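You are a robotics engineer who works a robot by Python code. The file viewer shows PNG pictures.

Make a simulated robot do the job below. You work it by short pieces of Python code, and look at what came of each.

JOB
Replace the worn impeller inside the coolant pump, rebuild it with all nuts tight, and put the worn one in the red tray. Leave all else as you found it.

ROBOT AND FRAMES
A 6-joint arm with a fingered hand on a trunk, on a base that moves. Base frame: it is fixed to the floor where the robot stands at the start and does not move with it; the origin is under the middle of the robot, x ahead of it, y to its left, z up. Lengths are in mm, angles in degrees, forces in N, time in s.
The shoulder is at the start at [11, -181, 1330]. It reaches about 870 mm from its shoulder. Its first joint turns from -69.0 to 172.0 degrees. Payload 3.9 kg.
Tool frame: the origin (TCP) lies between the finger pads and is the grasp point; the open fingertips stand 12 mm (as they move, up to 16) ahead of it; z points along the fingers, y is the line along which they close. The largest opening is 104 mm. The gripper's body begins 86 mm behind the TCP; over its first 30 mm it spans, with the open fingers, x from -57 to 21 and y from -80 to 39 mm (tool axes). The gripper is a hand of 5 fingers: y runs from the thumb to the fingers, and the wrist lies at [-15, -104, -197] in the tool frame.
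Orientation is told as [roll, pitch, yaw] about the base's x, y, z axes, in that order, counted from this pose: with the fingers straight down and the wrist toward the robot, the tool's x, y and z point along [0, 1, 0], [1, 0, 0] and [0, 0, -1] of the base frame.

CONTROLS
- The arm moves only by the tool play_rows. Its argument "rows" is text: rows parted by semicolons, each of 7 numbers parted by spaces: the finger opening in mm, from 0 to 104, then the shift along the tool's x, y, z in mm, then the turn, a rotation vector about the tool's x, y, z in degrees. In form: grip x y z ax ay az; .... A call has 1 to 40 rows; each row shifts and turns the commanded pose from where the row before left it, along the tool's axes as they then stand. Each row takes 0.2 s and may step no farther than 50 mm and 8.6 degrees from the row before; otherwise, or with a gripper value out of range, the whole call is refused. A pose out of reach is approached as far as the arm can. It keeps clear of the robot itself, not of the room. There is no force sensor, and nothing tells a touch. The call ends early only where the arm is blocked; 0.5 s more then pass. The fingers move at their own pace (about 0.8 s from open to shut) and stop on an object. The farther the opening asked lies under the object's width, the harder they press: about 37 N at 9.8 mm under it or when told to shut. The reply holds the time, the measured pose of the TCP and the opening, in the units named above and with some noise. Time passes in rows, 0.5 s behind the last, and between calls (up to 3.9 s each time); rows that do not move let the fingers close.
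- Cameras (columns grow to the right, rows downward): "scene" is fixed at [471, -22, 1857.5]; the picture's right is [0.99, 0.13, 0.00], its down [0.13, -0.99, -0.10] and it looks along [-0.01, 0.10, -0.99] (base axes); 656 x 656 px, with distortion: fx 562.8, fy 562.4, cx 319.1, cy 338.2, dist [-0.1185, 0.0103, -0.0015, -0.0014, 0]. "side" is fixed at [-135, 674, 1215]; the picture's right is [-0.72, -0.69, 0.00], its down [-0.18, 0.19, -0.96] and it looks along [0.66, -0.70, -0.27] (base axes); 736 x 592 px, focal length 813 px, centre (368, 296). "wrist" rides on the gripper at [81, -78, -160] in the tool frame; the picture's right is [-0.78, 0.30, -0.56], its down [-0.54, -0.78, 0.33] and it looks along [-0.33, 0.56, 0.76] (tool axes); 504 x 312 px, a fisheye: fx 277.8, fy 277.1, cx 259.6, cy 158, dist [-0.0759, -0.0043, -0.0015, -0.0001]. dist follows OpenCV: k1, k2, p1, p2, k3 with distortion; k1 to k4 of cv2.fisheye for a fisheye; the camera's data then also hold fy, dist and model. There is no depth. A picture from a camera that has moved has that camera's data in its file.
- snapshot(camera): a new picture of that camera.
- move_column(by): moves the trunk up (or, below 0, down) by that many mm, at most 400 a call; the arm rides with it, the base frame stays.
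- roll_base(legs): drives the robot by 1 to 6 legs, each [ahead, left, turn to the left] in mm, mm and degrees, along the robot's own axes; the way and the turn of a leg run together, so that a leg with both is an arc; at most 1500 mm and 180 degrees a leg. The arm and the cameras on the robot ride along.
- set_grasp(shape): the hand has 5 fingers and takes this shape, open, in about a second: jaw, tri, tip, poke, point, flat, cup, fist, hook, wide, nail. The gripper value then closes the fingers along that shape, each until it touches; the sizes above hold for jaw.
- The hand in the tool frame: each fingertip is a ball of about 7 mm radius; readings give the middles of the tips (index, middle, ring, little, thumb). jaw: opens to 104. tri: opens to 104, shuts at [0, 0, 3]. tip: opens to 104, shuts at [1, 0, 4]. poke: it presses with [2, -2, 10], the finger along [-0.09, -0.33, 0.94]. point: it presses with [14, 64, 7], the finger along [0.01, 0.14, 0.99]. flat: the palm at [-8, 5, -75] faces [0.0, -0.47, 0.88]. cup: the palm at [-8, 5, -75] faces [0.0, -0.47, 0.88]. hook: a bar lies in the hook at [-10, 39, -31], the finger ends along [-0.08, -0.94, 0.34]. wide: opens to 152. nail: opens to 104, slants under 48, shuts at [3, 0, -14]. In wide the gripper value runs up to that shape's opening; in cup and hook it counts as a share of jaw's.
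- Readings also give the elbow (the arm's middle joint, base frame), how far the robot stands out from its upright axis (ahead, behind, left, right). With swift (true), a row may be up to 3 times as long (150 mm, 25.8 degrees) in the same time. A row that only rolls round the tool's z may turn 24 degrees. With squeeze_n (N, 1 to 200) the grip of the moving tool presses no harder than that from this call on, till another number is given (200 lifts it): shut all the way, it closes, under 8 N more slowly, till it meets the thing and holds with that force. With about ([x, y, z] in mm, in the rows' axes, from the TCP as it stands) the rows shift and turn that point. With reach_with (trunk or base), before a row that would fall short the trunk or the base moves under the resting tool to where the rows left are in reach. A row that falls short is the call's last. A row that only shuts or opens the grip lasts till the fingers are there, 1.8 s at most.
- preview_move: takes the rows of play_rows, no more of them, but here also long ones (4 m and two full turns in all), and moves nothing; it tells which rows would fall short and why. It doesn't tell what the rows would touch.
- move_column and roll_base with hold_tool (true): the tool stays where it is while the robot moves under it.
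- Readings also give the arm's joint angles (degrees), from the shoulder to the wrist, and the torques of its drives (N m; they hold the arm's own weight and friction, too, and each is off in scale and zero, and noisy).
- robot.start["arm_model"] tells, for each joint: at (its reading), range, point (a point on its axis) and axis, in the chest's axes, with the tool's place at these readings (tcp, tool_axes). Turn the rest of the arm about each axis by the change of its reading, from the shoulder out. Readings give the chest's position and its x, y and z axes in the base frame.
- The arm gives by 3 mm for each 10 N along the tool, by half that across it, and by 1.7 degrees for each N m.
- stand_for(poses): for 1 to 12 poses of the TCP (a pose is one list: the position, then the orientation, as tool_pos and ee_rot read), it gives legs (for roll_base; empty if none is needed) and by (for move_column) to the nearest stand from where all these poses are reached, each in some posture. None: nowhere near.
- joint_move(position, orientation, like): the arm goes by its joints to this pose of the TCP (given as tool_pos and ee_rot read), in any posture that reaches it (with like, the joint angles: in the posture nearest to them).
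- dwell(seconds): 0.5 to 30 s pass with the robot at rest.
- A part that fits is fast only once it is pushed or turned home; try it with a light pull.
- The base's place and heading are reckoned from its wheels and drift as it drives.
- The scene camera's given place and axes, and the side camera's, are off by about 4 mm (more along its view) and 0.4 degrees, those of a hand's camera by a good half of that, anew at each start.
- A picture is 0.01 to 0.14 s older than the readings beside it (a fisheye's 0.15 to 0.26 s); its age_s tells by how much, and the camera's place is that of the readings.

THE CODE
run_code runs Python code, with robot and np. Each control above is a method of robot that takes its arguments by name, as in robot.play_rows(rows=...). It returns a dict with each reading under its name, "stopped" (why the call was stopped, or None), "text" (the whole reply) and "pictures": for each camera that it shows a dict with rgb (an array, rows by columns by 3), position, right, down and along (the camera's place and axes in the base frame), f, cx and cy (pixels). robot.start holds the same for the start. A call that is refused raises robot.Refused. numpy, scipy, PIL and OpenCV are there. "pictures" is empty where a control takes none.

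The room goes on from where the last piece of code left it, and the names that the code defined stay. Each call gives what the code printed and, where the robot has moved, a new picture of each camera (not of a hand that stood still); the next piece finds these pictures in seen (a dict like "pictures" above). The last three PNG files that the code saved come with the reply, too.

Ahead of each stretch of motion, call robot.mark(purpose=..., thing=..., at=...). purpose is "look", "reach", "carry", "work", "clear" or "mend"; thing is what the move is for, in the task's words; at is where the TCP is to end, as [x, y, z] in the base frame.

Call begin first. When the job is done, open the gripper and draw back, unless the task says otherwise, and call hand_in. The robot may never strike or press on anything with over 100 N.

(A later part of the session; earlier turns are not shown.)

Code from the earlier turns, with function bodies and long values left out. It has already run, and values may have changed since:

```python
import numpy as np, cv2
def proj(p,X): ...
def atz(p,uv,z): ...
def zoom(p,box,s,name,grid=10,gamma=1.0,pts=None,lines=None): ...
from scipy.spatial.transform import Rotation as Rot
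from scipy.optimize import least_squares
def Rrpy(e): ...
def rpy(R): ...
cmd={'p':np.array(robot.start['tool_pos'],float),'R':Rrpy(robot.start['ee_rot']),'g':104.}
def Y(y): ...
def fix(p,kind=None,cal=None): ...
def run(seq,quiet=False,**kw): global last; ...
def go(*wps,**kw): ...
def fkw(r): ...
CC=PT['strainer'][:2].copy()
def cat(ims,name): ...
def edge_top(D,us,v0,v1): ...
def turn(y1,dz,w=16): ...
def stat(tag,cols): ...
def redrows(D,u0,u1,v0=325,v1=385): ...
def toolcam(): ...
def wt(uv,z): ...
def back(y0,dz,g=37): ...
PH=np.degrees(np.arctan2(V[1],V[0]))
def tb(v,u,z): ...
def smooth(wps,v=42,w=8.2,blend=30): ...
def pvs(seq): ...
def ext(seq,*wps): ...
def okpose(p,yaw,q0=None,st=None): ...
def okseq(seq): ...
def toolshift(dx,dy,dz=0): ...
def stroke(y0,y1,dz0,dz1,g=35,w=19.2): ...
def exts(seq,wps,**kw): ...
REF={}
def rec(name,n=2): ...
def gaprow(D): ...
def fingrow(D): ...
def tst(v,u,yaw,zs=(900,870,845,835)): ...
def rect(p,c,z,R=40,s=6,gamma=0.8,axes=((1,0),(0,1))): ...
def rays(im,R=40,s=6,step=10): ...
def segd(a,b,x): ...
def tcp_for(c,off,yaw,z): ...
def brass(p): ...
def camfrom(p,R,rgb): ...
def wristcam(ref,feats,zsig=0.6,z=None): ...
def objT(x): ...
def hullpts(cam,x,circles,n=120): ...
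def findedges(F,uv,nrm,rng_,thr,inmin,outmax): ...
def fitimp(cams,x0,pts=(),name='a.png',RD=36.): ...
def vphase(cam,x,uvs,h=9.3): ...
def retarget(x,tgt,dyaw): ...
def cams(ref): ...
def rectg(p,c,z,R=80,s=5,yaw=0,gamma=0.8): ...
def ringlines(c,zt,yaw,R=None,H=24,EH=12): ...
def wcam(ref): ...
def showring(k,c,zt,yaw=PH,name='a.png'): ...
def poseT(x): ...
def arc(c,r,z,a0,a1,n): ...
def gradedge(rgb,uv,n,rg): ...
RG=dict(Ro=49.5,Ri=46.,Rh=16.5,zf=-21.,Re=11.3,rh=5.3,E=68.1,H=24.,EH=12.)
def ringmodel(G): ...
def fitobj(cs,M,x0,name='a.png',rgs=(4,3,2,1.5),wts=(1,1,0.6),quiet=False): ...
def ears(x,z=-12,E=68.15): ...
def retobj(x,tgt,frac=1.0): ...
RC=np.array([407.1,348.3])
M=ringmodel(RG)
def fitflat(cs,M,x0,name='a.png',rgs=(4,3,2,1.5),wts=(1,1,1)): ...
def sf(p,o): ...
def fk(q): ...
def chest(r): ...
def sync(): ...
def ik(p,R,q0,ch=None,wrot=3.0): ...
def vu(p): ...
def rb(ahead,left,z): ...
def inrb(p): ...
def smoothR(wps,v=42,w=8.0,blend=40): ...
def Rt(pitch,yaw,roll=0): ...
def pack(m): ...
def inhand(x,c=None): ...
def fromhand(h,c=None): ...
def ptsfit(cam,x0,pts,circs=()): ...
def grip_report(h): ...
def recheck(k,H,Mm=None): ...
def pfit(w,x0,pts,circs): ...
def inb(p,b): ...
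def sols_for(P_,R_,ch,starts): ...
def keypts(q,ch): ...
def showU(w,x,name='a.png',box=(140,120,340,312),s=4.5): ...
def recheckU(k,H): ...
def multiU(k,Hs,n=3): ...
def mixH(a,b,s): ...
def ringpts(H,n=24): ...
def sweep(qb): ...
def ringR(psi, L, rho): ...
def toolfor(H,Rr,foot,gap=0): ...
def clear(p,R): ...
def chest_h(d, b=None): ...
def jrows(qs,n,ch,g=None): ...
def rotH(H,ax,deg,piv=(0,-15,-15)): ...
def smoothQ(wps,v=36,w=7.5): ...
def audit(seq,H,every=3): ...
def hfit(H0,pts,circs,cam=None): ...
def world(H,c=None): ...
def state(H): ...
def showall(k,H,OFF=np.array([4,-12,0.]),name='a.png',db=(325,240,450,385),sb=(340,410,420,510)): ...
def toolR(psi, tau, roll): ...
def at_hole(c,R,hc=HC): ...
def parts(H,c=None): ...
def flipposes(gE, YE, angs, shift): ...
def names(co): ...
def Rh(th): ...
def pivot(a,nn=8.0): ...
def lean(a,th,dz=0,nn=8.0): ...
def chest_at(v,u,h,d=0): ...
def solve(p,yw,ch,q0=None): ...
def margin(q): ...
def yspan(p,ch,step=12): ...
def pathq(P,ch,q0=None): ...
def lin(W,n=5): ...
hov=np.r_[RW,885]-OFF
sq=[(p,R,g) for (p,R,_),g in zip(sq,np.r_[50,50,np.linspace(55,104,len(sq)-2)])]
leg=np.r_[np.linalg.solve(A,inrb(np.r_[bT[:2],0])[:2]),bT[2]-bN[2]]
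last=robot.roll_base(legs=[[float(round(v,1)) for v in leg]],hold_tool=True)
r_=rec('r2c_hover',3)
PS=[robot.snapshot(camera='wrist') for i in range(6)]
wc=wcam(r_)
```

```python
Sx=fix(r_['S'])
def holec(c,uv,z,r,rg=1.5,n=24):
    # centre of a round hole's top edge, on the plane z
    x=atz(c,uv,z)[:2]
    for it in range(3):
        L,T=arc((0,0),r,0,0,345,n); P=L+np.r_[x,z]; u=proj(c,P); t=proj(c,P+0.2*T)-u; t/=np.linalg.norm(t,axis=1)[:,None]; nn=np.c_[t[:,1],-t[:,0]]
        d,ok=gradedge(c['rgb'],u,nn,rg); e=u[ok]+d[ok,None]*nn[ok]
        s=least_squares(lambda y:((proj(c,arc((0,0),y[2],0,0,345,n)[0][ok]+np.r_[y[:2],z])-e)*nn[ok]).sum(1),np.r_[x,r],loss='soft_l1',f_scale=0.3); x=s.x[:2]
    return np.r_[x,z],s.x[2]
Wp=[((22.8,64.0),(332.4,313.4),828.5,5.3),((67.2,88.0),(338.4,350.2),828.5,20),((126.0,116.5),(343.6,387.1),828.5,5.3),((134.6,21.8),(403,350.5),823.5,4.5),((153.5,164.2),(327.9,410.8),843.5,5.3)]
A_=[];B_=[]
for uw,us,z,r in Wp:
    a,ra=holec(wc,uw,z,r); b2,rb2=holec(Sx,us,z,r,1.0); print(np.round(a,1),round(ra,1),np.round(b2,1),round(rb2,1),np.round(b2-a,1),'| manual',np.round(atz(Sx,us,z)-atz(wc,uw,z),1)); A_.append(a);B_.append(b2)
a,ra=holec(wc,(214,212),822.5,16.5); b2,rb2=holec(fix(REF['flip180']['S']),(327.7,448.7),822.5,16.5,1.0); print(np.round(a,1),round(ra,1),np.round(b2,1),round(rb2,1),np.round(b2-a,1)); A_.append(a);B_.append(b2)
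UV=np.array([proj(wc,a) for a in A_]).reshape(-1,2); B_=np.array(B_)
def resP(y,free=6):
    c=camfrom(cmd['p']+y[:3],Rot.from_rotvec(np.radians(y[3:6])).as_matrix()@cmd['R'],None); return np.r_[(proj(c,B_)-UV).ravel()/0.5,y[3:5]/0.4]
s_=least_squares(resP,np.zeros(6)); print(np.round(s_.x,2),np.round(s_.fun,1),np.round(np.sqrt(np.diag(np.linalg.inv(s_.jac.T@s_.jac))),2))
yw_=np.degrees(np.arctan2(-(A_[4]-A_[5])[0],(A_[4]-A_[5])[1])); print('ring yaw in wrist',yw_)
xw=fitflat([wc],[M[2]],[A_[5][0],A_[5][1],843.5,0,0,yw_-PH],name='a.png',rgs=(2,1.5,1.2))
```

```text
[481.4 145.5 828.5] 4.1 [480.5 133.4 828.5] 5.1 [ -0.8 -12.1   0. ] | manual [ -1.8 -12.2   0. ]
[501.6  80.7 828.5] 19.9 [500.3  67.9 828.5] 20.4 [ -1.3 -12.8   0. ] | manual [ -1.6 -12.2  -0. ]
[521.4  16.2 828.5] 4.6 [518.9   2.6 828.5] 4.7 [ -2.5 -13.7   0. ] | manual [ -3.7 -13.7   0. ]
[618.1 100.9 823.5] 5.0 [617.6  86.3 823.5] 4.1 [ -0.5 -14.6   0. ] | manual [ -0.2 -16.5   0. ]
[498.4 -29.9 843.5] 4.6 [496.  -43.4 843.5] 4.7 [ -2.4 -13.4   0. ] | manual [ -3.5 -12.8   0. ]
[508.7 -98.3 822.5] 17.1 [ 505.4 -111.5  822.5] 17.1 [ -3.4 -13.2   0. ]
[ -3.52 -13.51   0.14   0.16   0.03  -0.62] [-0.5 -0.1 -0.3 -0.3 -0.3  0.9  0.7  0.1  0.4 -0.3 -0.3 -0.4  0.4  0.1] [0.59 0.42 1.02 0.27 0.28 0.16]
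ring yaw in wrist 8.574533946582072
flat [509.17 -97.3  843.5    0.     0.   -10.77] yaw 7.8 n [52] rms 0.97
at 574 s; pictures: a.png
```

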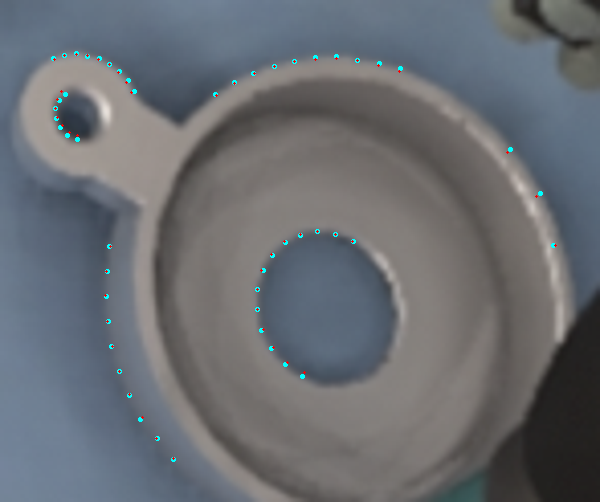

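```python
print(robot.preview_move(rows='104 0 0 0 0 0 0')['text'])
for k in ['r2b_grip','r2b_lift','r2b_over','r1b_grip','r1b_lift','r1b_over','r2_up','r2_set']:
    r=REF[k]['r']; print(k,np.round(REF[k]['cmd']['p'],1),REF[k]['cmd']['g'],r['tool_pos'],r['width'],[r['fingertips'][i] for i in (0,1,4)])
ims=[zoom(r_['D'],(370,250,500,410),5,None,grid=0)]
for k in ['r1b_over','r2b_lift']:
    D_=fix(REF[k]['D']); u=proj(D_,REF[k]['cmd']['p']).ravel().astype(int); hw=95 if k=='r1b_over' else 55
    ims.append(zoom(D_,(u[0]-hw,u[1]-int(hw*1.3),u[0]+hw,u[1]+hw),650/2/hw,None,grid=0))
cat(ims,'a.png')
```

```text
every row is in reach
fingertips at the last pose, as now bent (base frame): [[557.0, -83.0, 882.0], [559.0, -100.0, 881.0], [496.0, -126.0, 940.0], [495.0, -137.0, 947.0], [441.0, -108.0, 882.0]]
r2b_grip [604.3 -18.6 841.5] 80.0 [602.7, -20.3, 843.9] 96.4 [[8.9, 55.3, 4.1], [-7.8, 54.3, 5.1], [-0.7, -53.2, 2.9]]
r2b_lift [604.3 -18.6 865.5] 80.0 [601.7, -18.5, 866.2] 96.4 [[8.9, 55.3, 4.1], [-7.8, 54.3, 5.1], [-0.7, -53.2, 2.9]]
r2b_over [ 406.9  348.  1029. ] 80.0 [405.1, 346.8, 1030.1] 80.8 [[8.1, 47.2, 4.1], [-9.0, 46.0, 4.0], [0.4, -48.4, 3.5]]
r1b_grip [500.5  70.2 850.5] 80.0 [499.3, 68.7, 852.6] 93.1 [[7.4, 52.5, 4.7], [-8.0, 52.4, 3.5], [-0.3, -55.9, 3.6]]
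r1b_lift [500.5  70.2 872.5] 80.0 [498.3, 69.1, 873.4] 93.3 [[7.4, 52.5, 4.7], [-8.0, 52.4, 3.5], [0.7, -54.8, 3.4]]
r1b_over [ 407.3  348.2 1030. ] 80.0 [407.0, 349.1, 1029.4] 93.4 [[7.4, 52.5, 4.7], [-9.0, 51.9, 3.8], [-0.1, -55.0, 3.3]]
r2_up [ 407.   348.9 1029.2] 80.0 [406.8, 349.0, 1030.0] 94.4 [[9.3, 56.4, 4.1], [-7.9, 54.1, 4.7], [0.8, -52.6, 2.7]]
r2_set [588.3 -49.8 843.7] 80.0 [586.9, -50.8, 845.1] 94.9 [[8.3, 55.5, 3.8], [-8.7, 53.6, 3.7], [-0.8, -52.7, 3.6]]
at 574 s; pictures: scene, wrist, side, a.png
```

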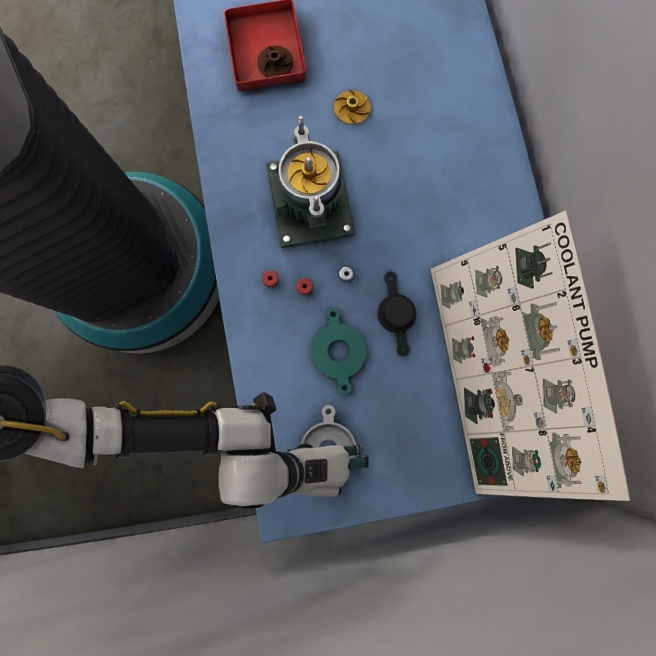

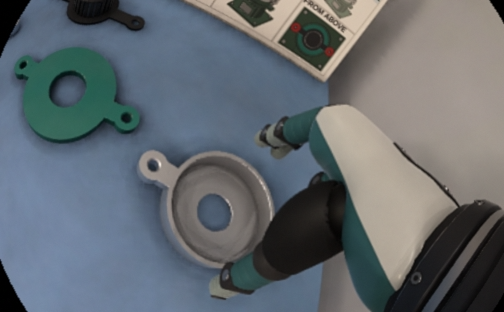

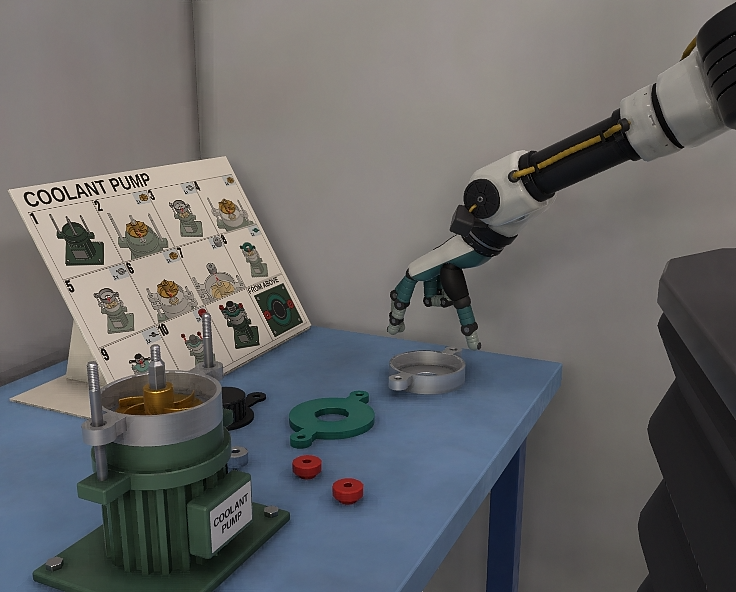

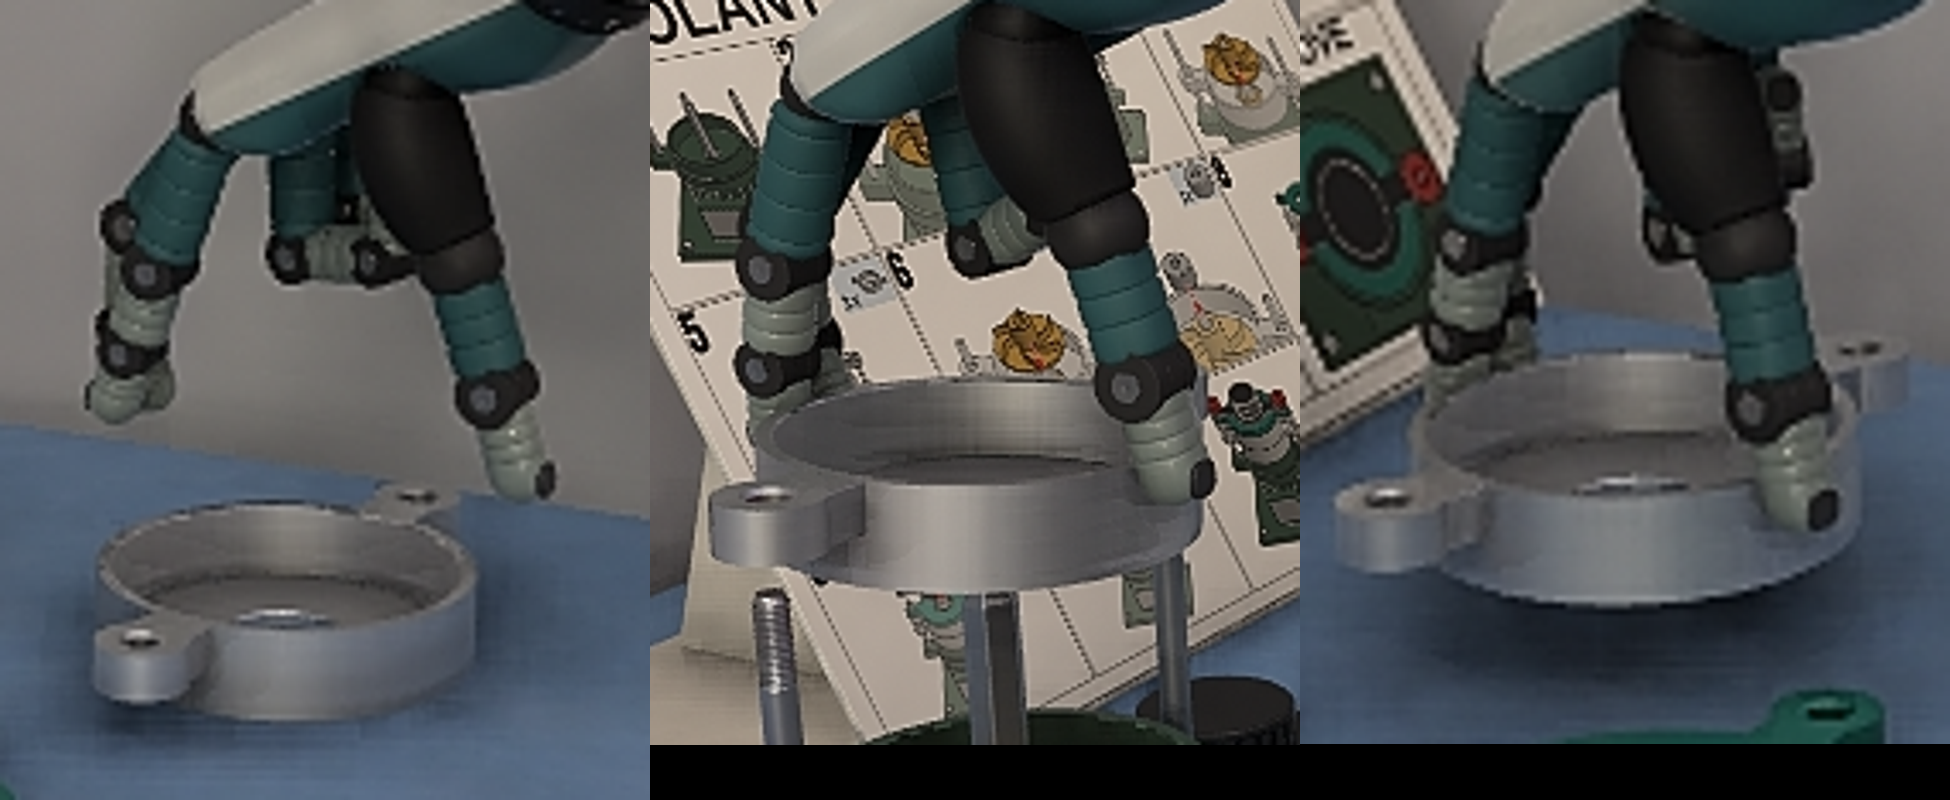

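```python
TW=dict(po=np.array([499.5,-100.6]),pw=np.array([498.2,-113.0]),dpsi=-0.7,t0=570)
def Gw(): return Rot.from_rotvec([0,0,np.radians(TW['dpsi'])]).as_matrix()
def o2w(p): return np.r_[TW['pw'],0]+Gw()@(np.array(p,float)-np.r_[TW['po'],0])
def w2o(p): return np.r_[TW['po'],0]+Gw().T@(np.array(p,float)-np.r_[TW['pw'],0])
def pose(r):
    p,R=np.array(r['tool_pos'],float),Rrpy(r['ee_rot'])
    return (o2w(p),Gw()@R) if r['time']>TW['t0'] else (p,R)
def chest(r):
    p,R=np.array(r['chest position']),np.array(r['chest axes']).T
    return (o2w(p),Gw()@R) if r['time']>TW['t0'] else (p,R)
def mark(purpose,thing,at): robot.mark(purpose=purpose,thing=thing,at=[float(round(v,1)) for v in w2o(at)])
cmd['p']=np.array([498.2,-113.0,885.1]); cmd['R']=Y(7.0); cmd['g']=104.
mark('reach','ring 2',[504.9,-110.2,839])
go(([503.5,-110.7,872],7.3,104,16),([504.9,-110.2,858],7.4,104,16),(None,))
r_=rec('r2c_h2',2); wc=wcam(r_)
xw=fitflat([wc],[M[2]],[505.7,-110.1,843.5,0,0,7.4-PH],name='a.png',rgs=(2.5,2,1.5,1.2)); print(inhand(xw)[0])
zoom(r_['D'],(370,280,500,410),6,'b.png',grid=0)
```

```text
t 575.9 pos [ 505.34 -109.99  857.3 ] err [ 0.44  0.21 -0.7 ] rot [0.0, -0.2, 8.6] rerr [ 0.03 -0.2   0.5 ] w 103.7 chestz 1349.8 stop None
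flat [ 505.73 -110.45  843.5     0.      0.    -11.42] yaw 7.15 n [53] rms 0.96
[-0.36  0.79 14.5 ]
at 576 s; pictures: scene, wrist, side, a.png, b.png
```

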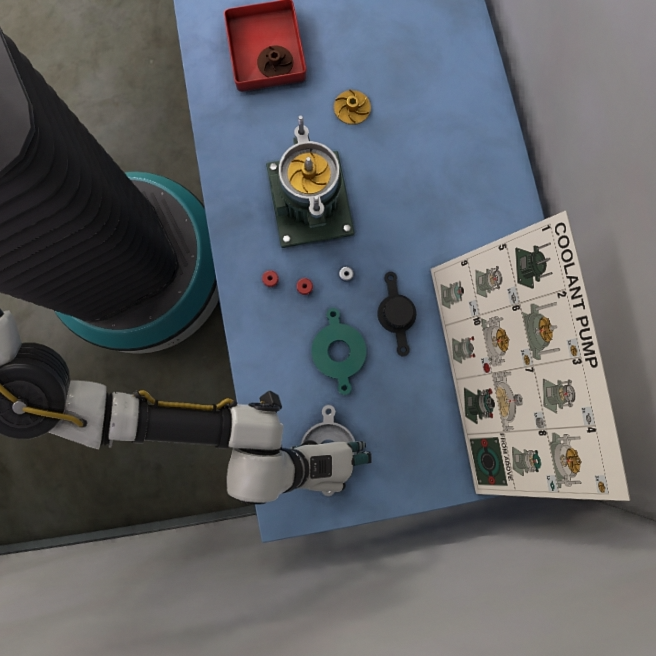

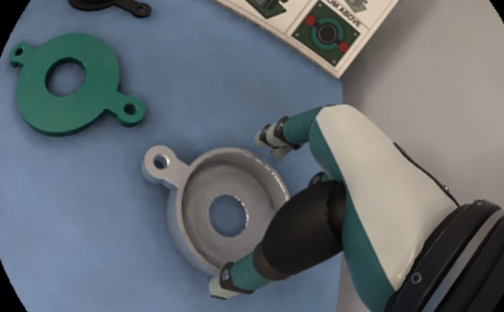

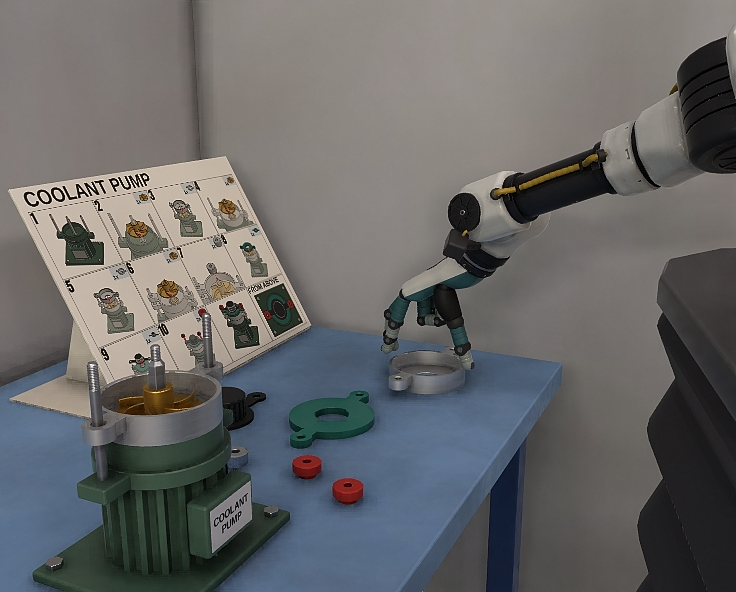

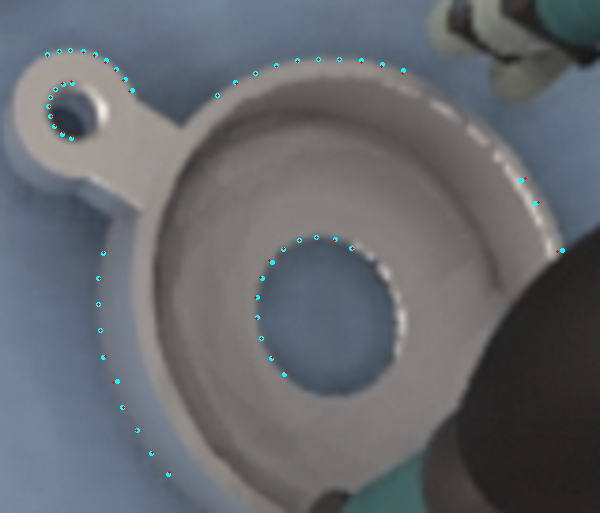

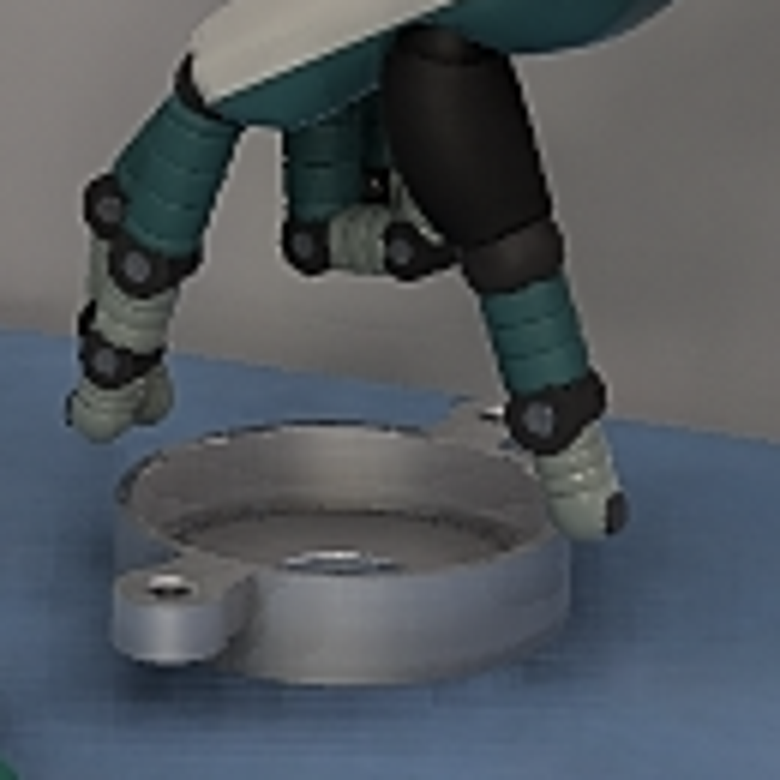

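```python
go(([505.0,-110.5,839.5],7.2,104,7),(None,),(None,None,80),squeeze_n=25)
r_=rec('r2c_grip',2); wc=wcam(r_); print(last['fingertips'])
xw=fitflat([wc],[M[2]],[505.7,-110.4,843.5,0,0,7.2-PH],name='a.png',rgs=(2.5,2,1.5,1.2)); H2=inhand(xw); grip_report(H2)
zoom(r_['D'],(370,290,500,410),6,'b.png',grid=0)
```

```text
t 577.9 pos [ 505.63 -110.89  840.6 ] err [ 0.63 -0.39  1.1 ] rot [0.2, -0.2, 8.2] rerr [ 0.22 -0.17  0.3 ] w 94.6 chestz 1349.8 stop None
[[8.9, 53.3, 4.3], [-7.6, 54.2, 4.4], [-24.2, -6.6, -60.3], [-36.3, -8.9, -65.8], [0.1, -54.8, 3.4]]
flat [ 506.44 -111.18  843.5     0.      0.    -11.1 ] yaw 7.47 n [51] rms 0.99
ring in tool [-0.9  1.3 -4. ] axis [ 0.  0. -1.] tips r [52.9 53.3 56.2] depth [-8.3 -8.4 -7.4] az [ 10.  -8. 179.]
at 578 s; pictures: scene, wrist, side, a.png, b.png
```

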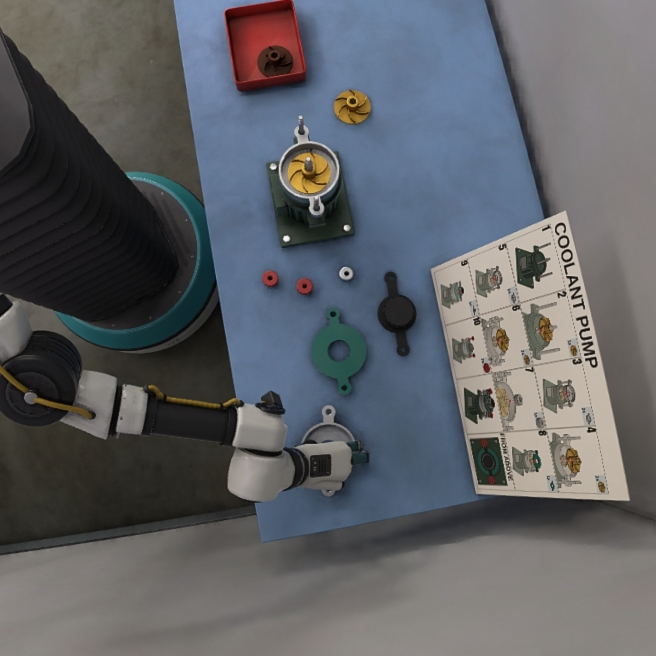

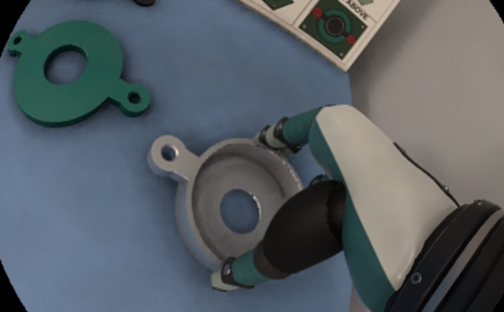

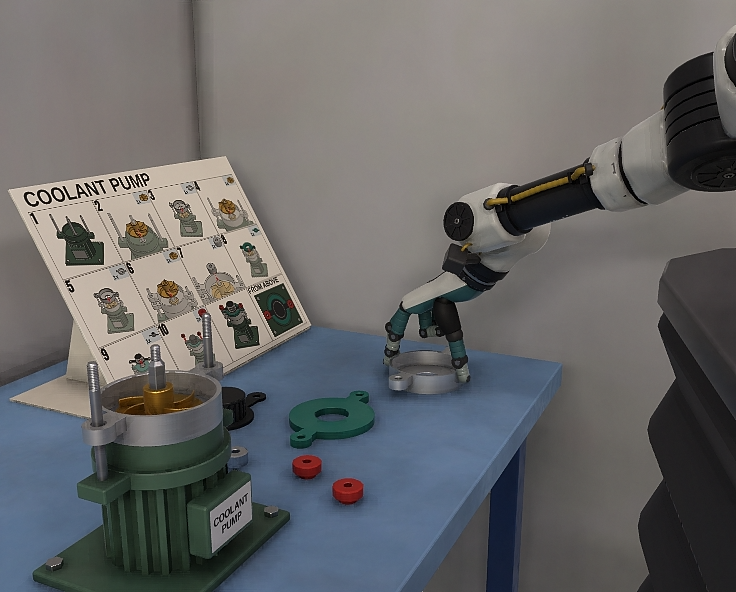

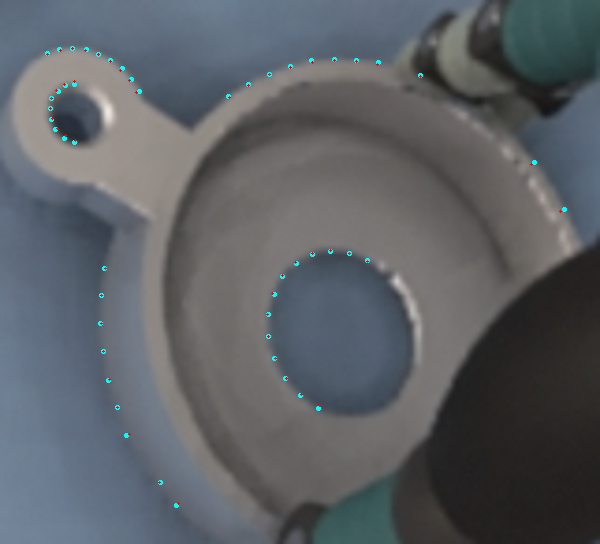

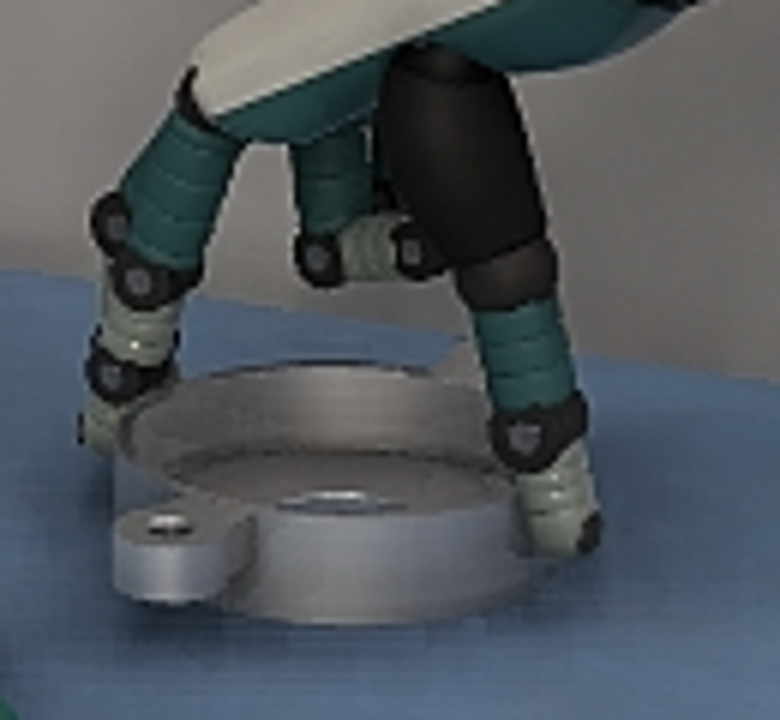

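```python
mark('carry','ring 2',[*RC,1027])
go((cmd['p']+[0,0,6],None,None,3),(cmd['p']+[2,4,32],None,None,9),(None,))
r_=rec('r2c_lift',2); print(last['fingertips'])
a=REF['r2c_grip']['W']['rgb']; b2=r_['W']['rgb']
cat([zoom(a,(135,120,315,300),4,None,grid=10),zoom(b2,(135,120,315,300),4,None,grid=10)],'a.png')
for k in ('r2c_grip','r2c_lift'):
    c=camfrom(np.zeros(3),Y(0),REF[k]['W']['rgb']); print(k,holec(c,(170,153),4.0,5.3),holec(c,(240,211),-17.0,16.5))
WPS=[(tb(-20,420,890),10),(tb(20,300,945),PH),(tb(35,215,1030),PH),(tb(25,150,1058),PH),((*CC,1060),PH)]
sc_=smooth(WPS,v=22,w=4,blend=40); pvs(sc_)
ch_=chest(last); q_=np.array(last['joint angles'])
for p,R,g in sc_:
    q_,e,er=ik(p,R,q_,ch_); print(vu(p),round(rpy(R)[2],1),np.round(q_).astype(int).tolist(),round(e,1))
```

```text
t 579.3 pos [ 506.39 -105.7   871.4 ] err [-0.61  0.8  -0.1 ] rot [0.2, -0.3, 8.2] rerr [ 0.24 -0.27  0.3 ] w 94.0 chestz 1349.8 stop None
[[8.9, 53.3, 4.3], [-7.5, 53.4, 4.6], [-25.0, -5.0, -64.4], [-36.8, -5.9, -69.6], [0.1, -54.8, 3.4]]
r2c_grip (array([ 0.26, 67.37,  4.  ]), np.float64(5.014441805364393)) (array([  1.06,  -1.72, -17.  ]), np.float64(17.066921819086996))
r2c_lift (array([-0.91, 67.02,  4.  ]), np.float64(5.687138818248896)) (array([ -0.2 ,  -1.34, -17.  ]), np.float64(16.512481690901833))
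26 every row is in reach
[-44. 455. 875.] 7.7 [-9, 63, 0, 60, 73, -31, -3] 0.0
[-33. 438. 882.] 8.8 [-9, 63, 0, 63, 69, -33, 0] 0.0
[-23. 421. 890.] 10.0 [-9, 63, 0, 66, 66, -34, 4] 0.0
[-15. 403. 898.] 11.2 [-10, 63, 0, 70, 63, -35, 8] 0.0
[ -8. 384. 906.] 12.6 [-11, 63, 0, 74, 60, -36, 11] 0.0
[ -2. 366. 915.] 13.9 [-11, 64, 0, 77, 58, -37, 14] 0.0
[  4. 347. 923.] 15.2 [-11, 64, 0, 80, 56, -39, 16] 0.0
[ 10. 329. 932.] 16.5 [-10, 63, 0, 83, 54, -41, 17] 0.0
[ 16. 310. 942.] 17.6 [-9, 63, 0, 86, 52, -44, 19] 0.0
[ 20. 293. 954.] 18.2 [-8, 63, 0, 89, 50, -46, 21] 0.0
[ 24. 277. 968.] 18.5 [-7, 63, 0, 92, 49, -49, 23] 0.0
[ 27. 262. 983.] 18.6 [-6, 64, 0, 95, 48, -51, 26] 0.0
[ 29. 247. 998.] 18.6 [-5, 63, 0, 97, 47, -55, 28] 0.0
[  32.  232. 1012.] 18.6 [-3, 63, 0, 100, 45, -58, 29] 0.0
[  32.  215. 1026.] 18.6 [-1, 61, 0, 102, 44, -62, 31] 0.0
[  32.  197. 1037.] 18.6 [1, 59, 0, 105, 42, -67, 31] 0.0
[  29.  178. 1046.] 18.6 [4, 56, 0, 108, 39, -71, 32] 0.0
[  26.  158. 1052.] 18.6 [6, 53, 0, 110, 36, -76, 32] 0.0
[  23.  137. 1057.] 18.6 [8, 48, 0, 112, 33, -81, 31] 0.0
[  19.  116. 1058.] 18.6 [11, 42, 0, 114, 29, -86, 30] 0.0
[  16.   95. 1059.] 18.6 [13, 37, 0, 115, 24, -90, 28] 0.0
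[  12.   74. 1059.] 18.6 [14, 31, 0, 116, 19, -93, 25] 0.0
[   9.   53. 1059.] 18.6 [16, 25, 0, 116, 14, -96, 23] 0.0
[   5.   32. 1060.] 18.6 [18, 19, 0, 116, 8, -98, 20] 0.0
[   2.   11. 1060.] 18.6 [19, 13, 0, 116, 3, -99, 17] 0.0
[   0.    0. 1060.] 18.6 [20, 10, 0, 116, 0, -100, 16] 0.0
at 579 s; pictures: scene, wrist, side, a.png
```

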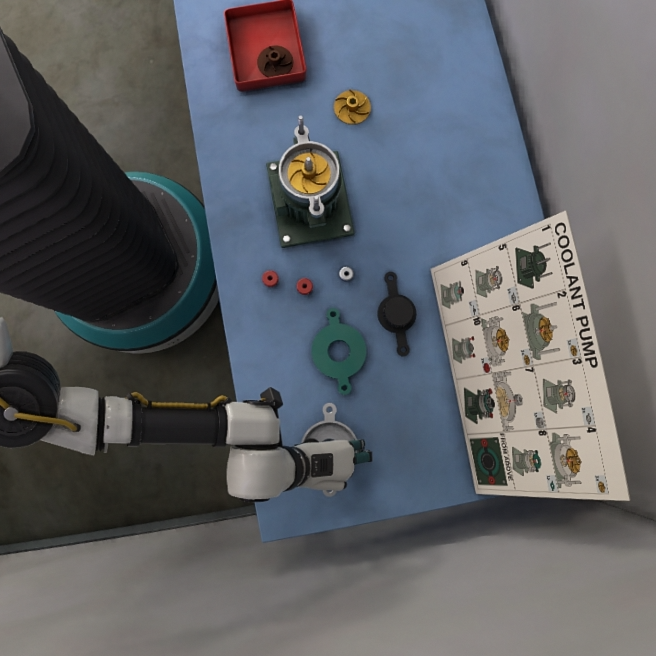

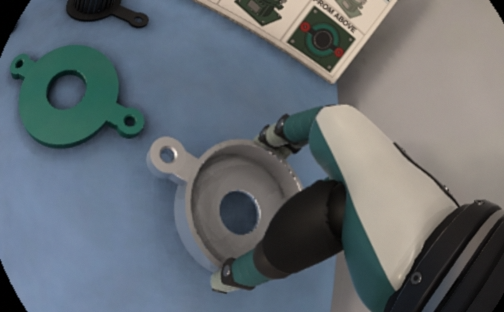

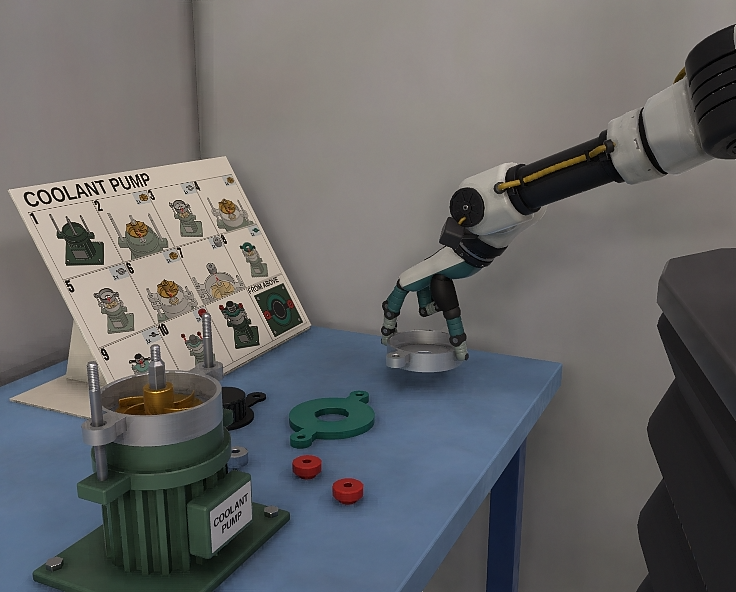

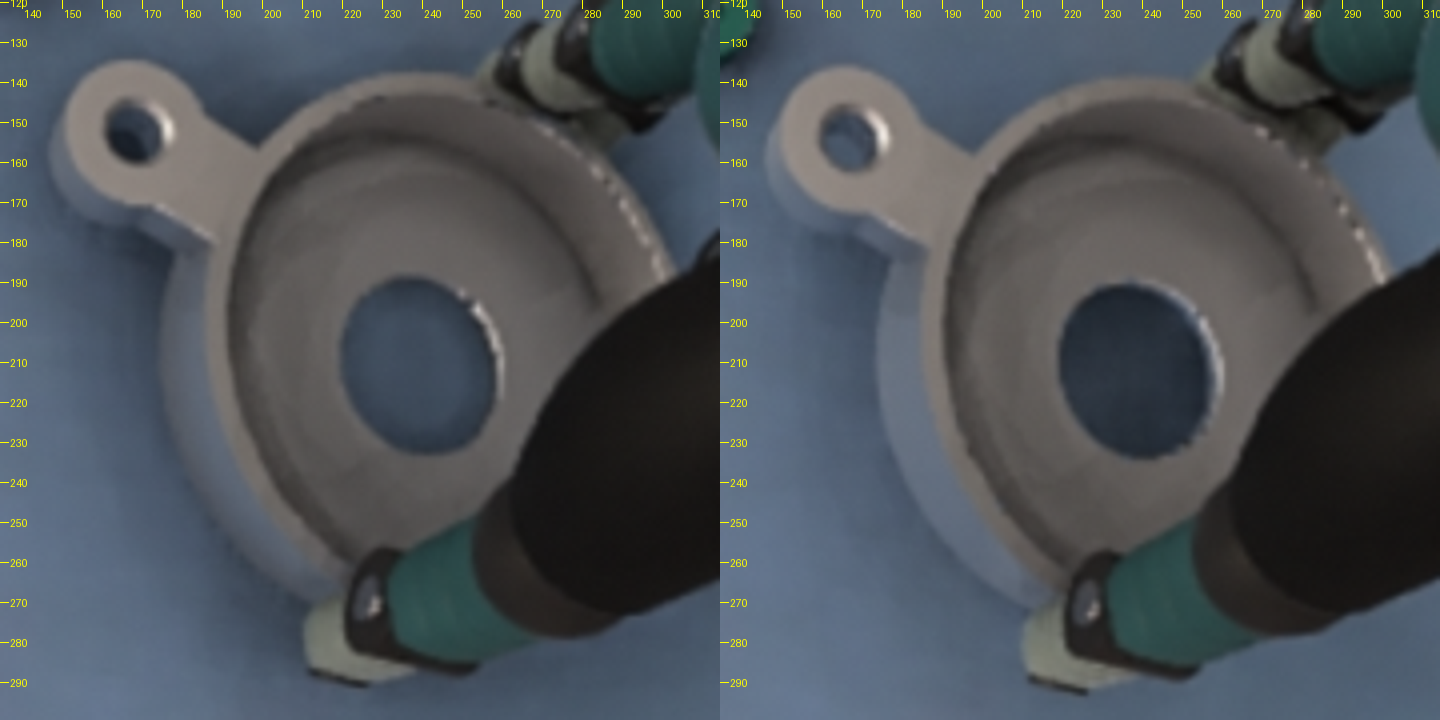

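```python
def inh(rgb):
    c=camfrom(np.zeros(3),Y(0),rgb); return np.r_[holec(c,(168,154),4.0,5.3)[0][:2],holec(c,(239.5,212),-17.0,16.5)[0][:2]]
h0=inh(REF['r2c_lift']['W']['rgb'])
s1=smooth([(tb(-20,420,890),10),(tb(16,310,940),17.6)],v=22,w=4,blend=40)
r=run(s1); h1=inh(r['pictures']['wrist']['rgb']); print(h0,h1,r['fingertips'])
if np.abs(h1-h0).max()<1.5 and r['width']>92:
    s2=smooth([(tb(32,215,1020),PH),(tb(23,150,1050),PH),((*CC,1050),PH)],v=24,w=4,blend=40)
    run(s2+[s2[-1]]); r_=rec('r2c_over',2); print(inh(r_['W']['rgb']),last['fingertips'])
    x=fitobj(cams(r_),ringmodel(RG),fromhand(H2),rgs=(8,6,4,3,2,1.5),wts=(1,1,0.0001)); ears(x)
```

```text
t 582.4 pos [519.42  60.35 940.2 ] err [-1.59  0.92  0.2 ] rot [0.0, -0.1, 18.6] rerr [ 0.03 -0.1   0.3 ] w 93.9 chestz 1350.1 stop None
Traceback (most recent call last):
  File "code202", line 5, in <module>
    r=run(s1); h1=inh(r['pictures']['wrist']['rgb']); print(h0,h1,r['fingertips'])
                      ~~~~~~~~~~~~~^^^^^^^^^
KeyError: 'wrist'
at 582 s; pictures: scene, wrist, side
```

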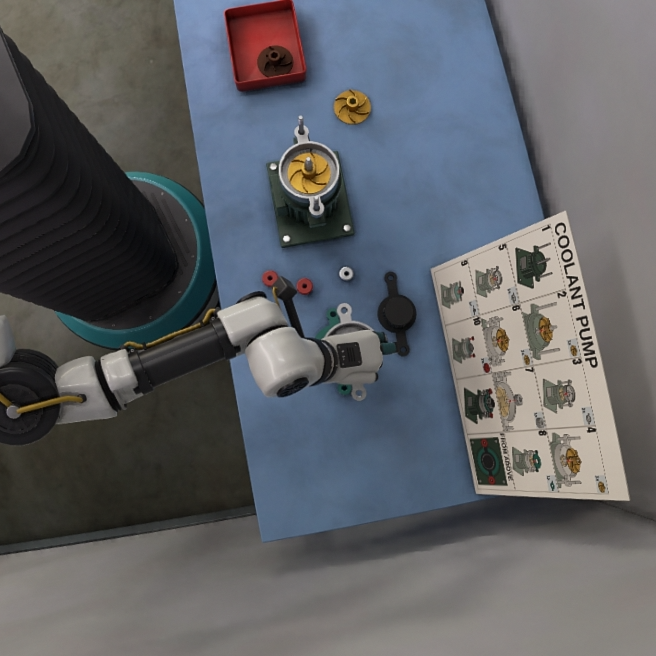

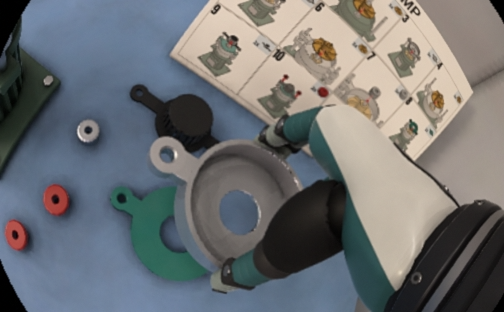

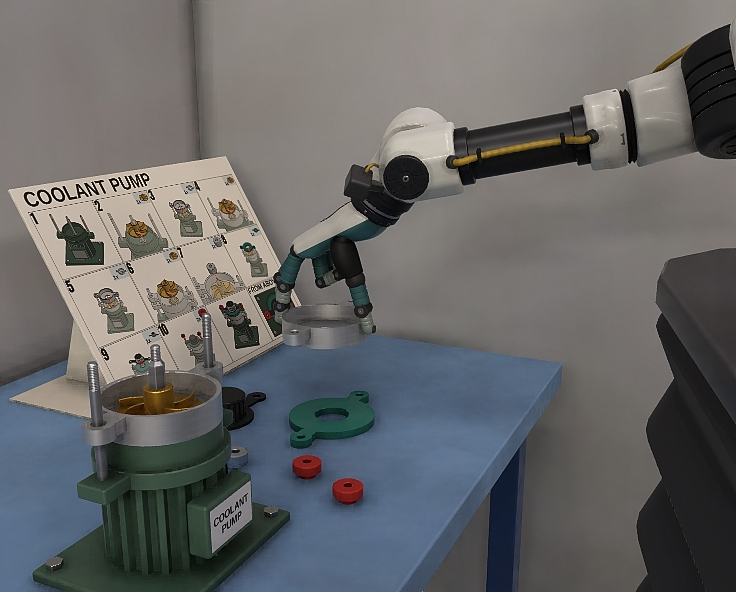

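```python
h1=inh(seen['wrist']['rgb']); print(h0,h1,last['fingertips'])
if np.abs(h1-h0).max()<1.5 and last['width']>92:
    s2=smooth([(tb(32,215,1020),PH),(tb(23,150,1050),PH),((*CC,1050),PH)],v=24,w=4,blend=40)
    run(s2+[s2[-1]]); r_=rec('r2c_over',2); print(inh(r_['W']['rgb']),last['fingertips'])
    x=fitobj(cams(r_),ringmodel(RG),fromhand(H2),rgs=(8,6,4,3,2,1.5),wts=(1,1,0.0001)); ears(x)
```

```text
[-1.73 67.57 -0.2  -1.34] [-1.9  67.63 -0.13 -1.5 ] [[8.9, 53.4, 4.1], [-9.1, 53.4, 4.2], [-24.5, -3.8, -64.3], [-36.8, -5.9, -69.6], [1.4, -54.9, 3.3]]
t 586.0 pos [ 402.32  347.31 1049.6 ] err [-4.77 -0.88 -0.4 ] rot [0.0, -0.1, 19.6] rerr [ 0.03 -0.09  0.32] w 94.3 chestz 1350.5 stop None
[-1.91 67.31  0.07 -1.06] [[8.9, 53.8, 4.0], [-7.6, 53.0, 4.1], [-25.8, -3.4, -65.1], [-36.8, -5.9, -69.6], [0.1, -54.7, 3.0]]
fit [ 401.94  348.44 1051.86    0.18   -0.69    0.19] n [55, 33, 23] rms 0.93 sd [0.23 0.16 0.11 0.12 0.19 0.17]
ear-stud (V,U,z): L [-5.06 -1.75 28.37] R [-4.5  -1.72 28.15]
at 586 s; pictures: scene, wrist, side, a.png
```

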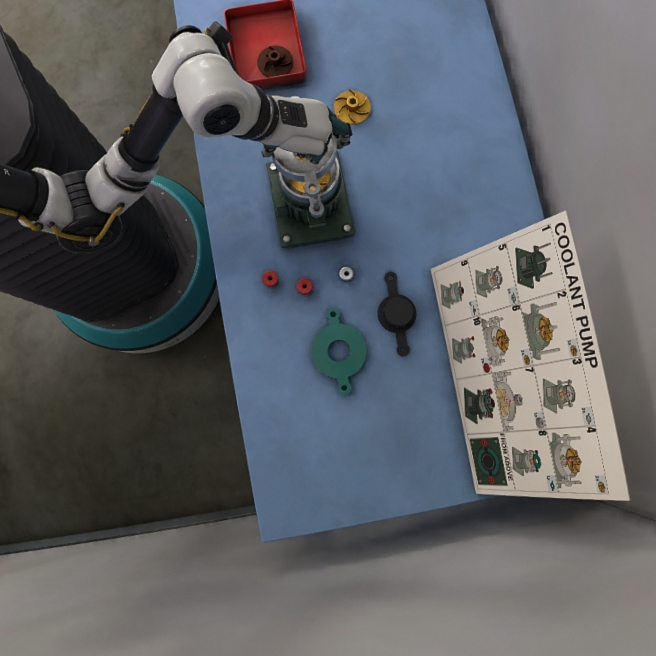

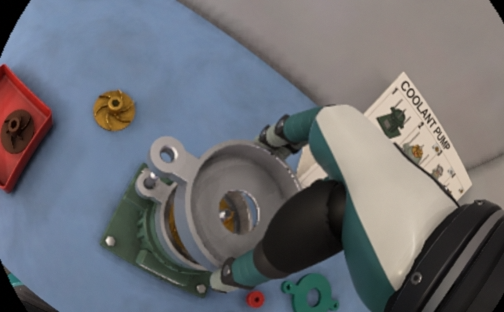

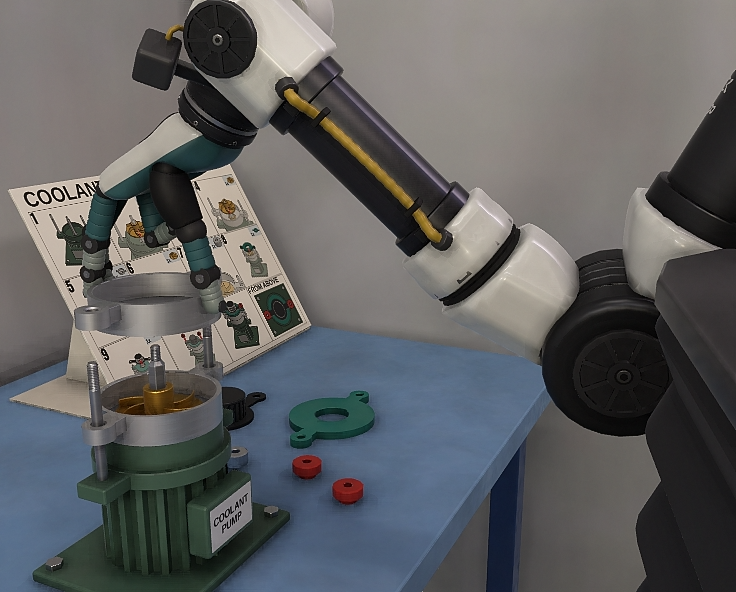

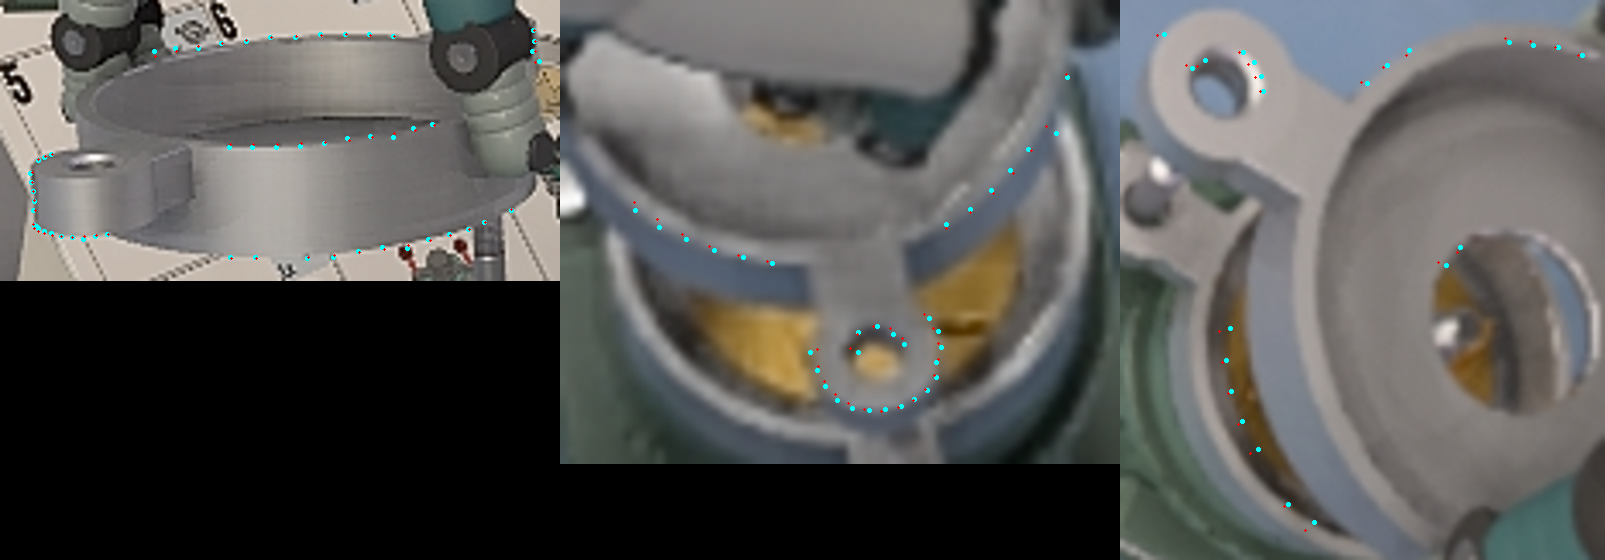

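```python
cmd['p']=np.array([401.3,349.2,1050.]); cmd['R']=Y(PH+0.3)
TW.update(po=np.array(last['tool_pos'][:2]),pw=np.array([401.3,349.2]),dpsi=-0.65)
x=fitobj(cams(r_),ringmodel(RG),x,rgs=(3,2,1.5),wts=(1,1,0.6),name=None); ears(x)
p1,R1=retobj(x,[*RC,1026.8]); print(p1,rpy(R1))
mark('carry','ring 2',[*RC,986])
go(((p1*[1,1,0]+[0,0,p1[2]+10]),R1,None,9),(p1,R1,None,6),(None,))
r_=rec('r2c_over2',2)
x=fitobj(cams(r_),ringmodel(RG),[*RC,1026.8,0,0,0]); ears(x)
fitobj(cams(r_),ringmodel(RG),x,wts=(1,1,0.0001),name=None)
```

```text
fit [ 401.35  348.62 1051.99    0.26   -0.7     0.37] n [54, 33, 22] rms 1.02 sd [0.16 0.14 0.1  0.12 0.19 0.14]
ear-stud (V,U,z): L [-5.78 -2.13 28.6 ] R [-4.78 -2.1  28.18]
[ 407.03  348.86 1024.81] [-0.26  0.7  18.5 ]
t 587.3 pos [ 407.62  350.53 1025.1 ] err [0.58 1.67 0.29] rot [-0.3, 0.7, 19.3] rerr [-0.04 -0.01  0.15] w 94.3 chestz 1350.5 stop None
fit [ 408.29  348.   1026.01    0.15    0.01   -0.45] n [56, 35, 51] rms 1.09 sd [0.15 0.11 0.13 0.13 0.2  0.12]
ear-stud (V,U,z): L [1.43 0.69 2.5 ] R [0.46 0.73 2.33]
fit [ 408.87  347.7  1026.09   -0.12   -0.33   -0.65] n [56, 33, 39] rms 0.94 sd [0.24 0.16 0.13 0.15 0.22 0.16]
at 587 s; pictures: scene, wrist, side, a.png
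```

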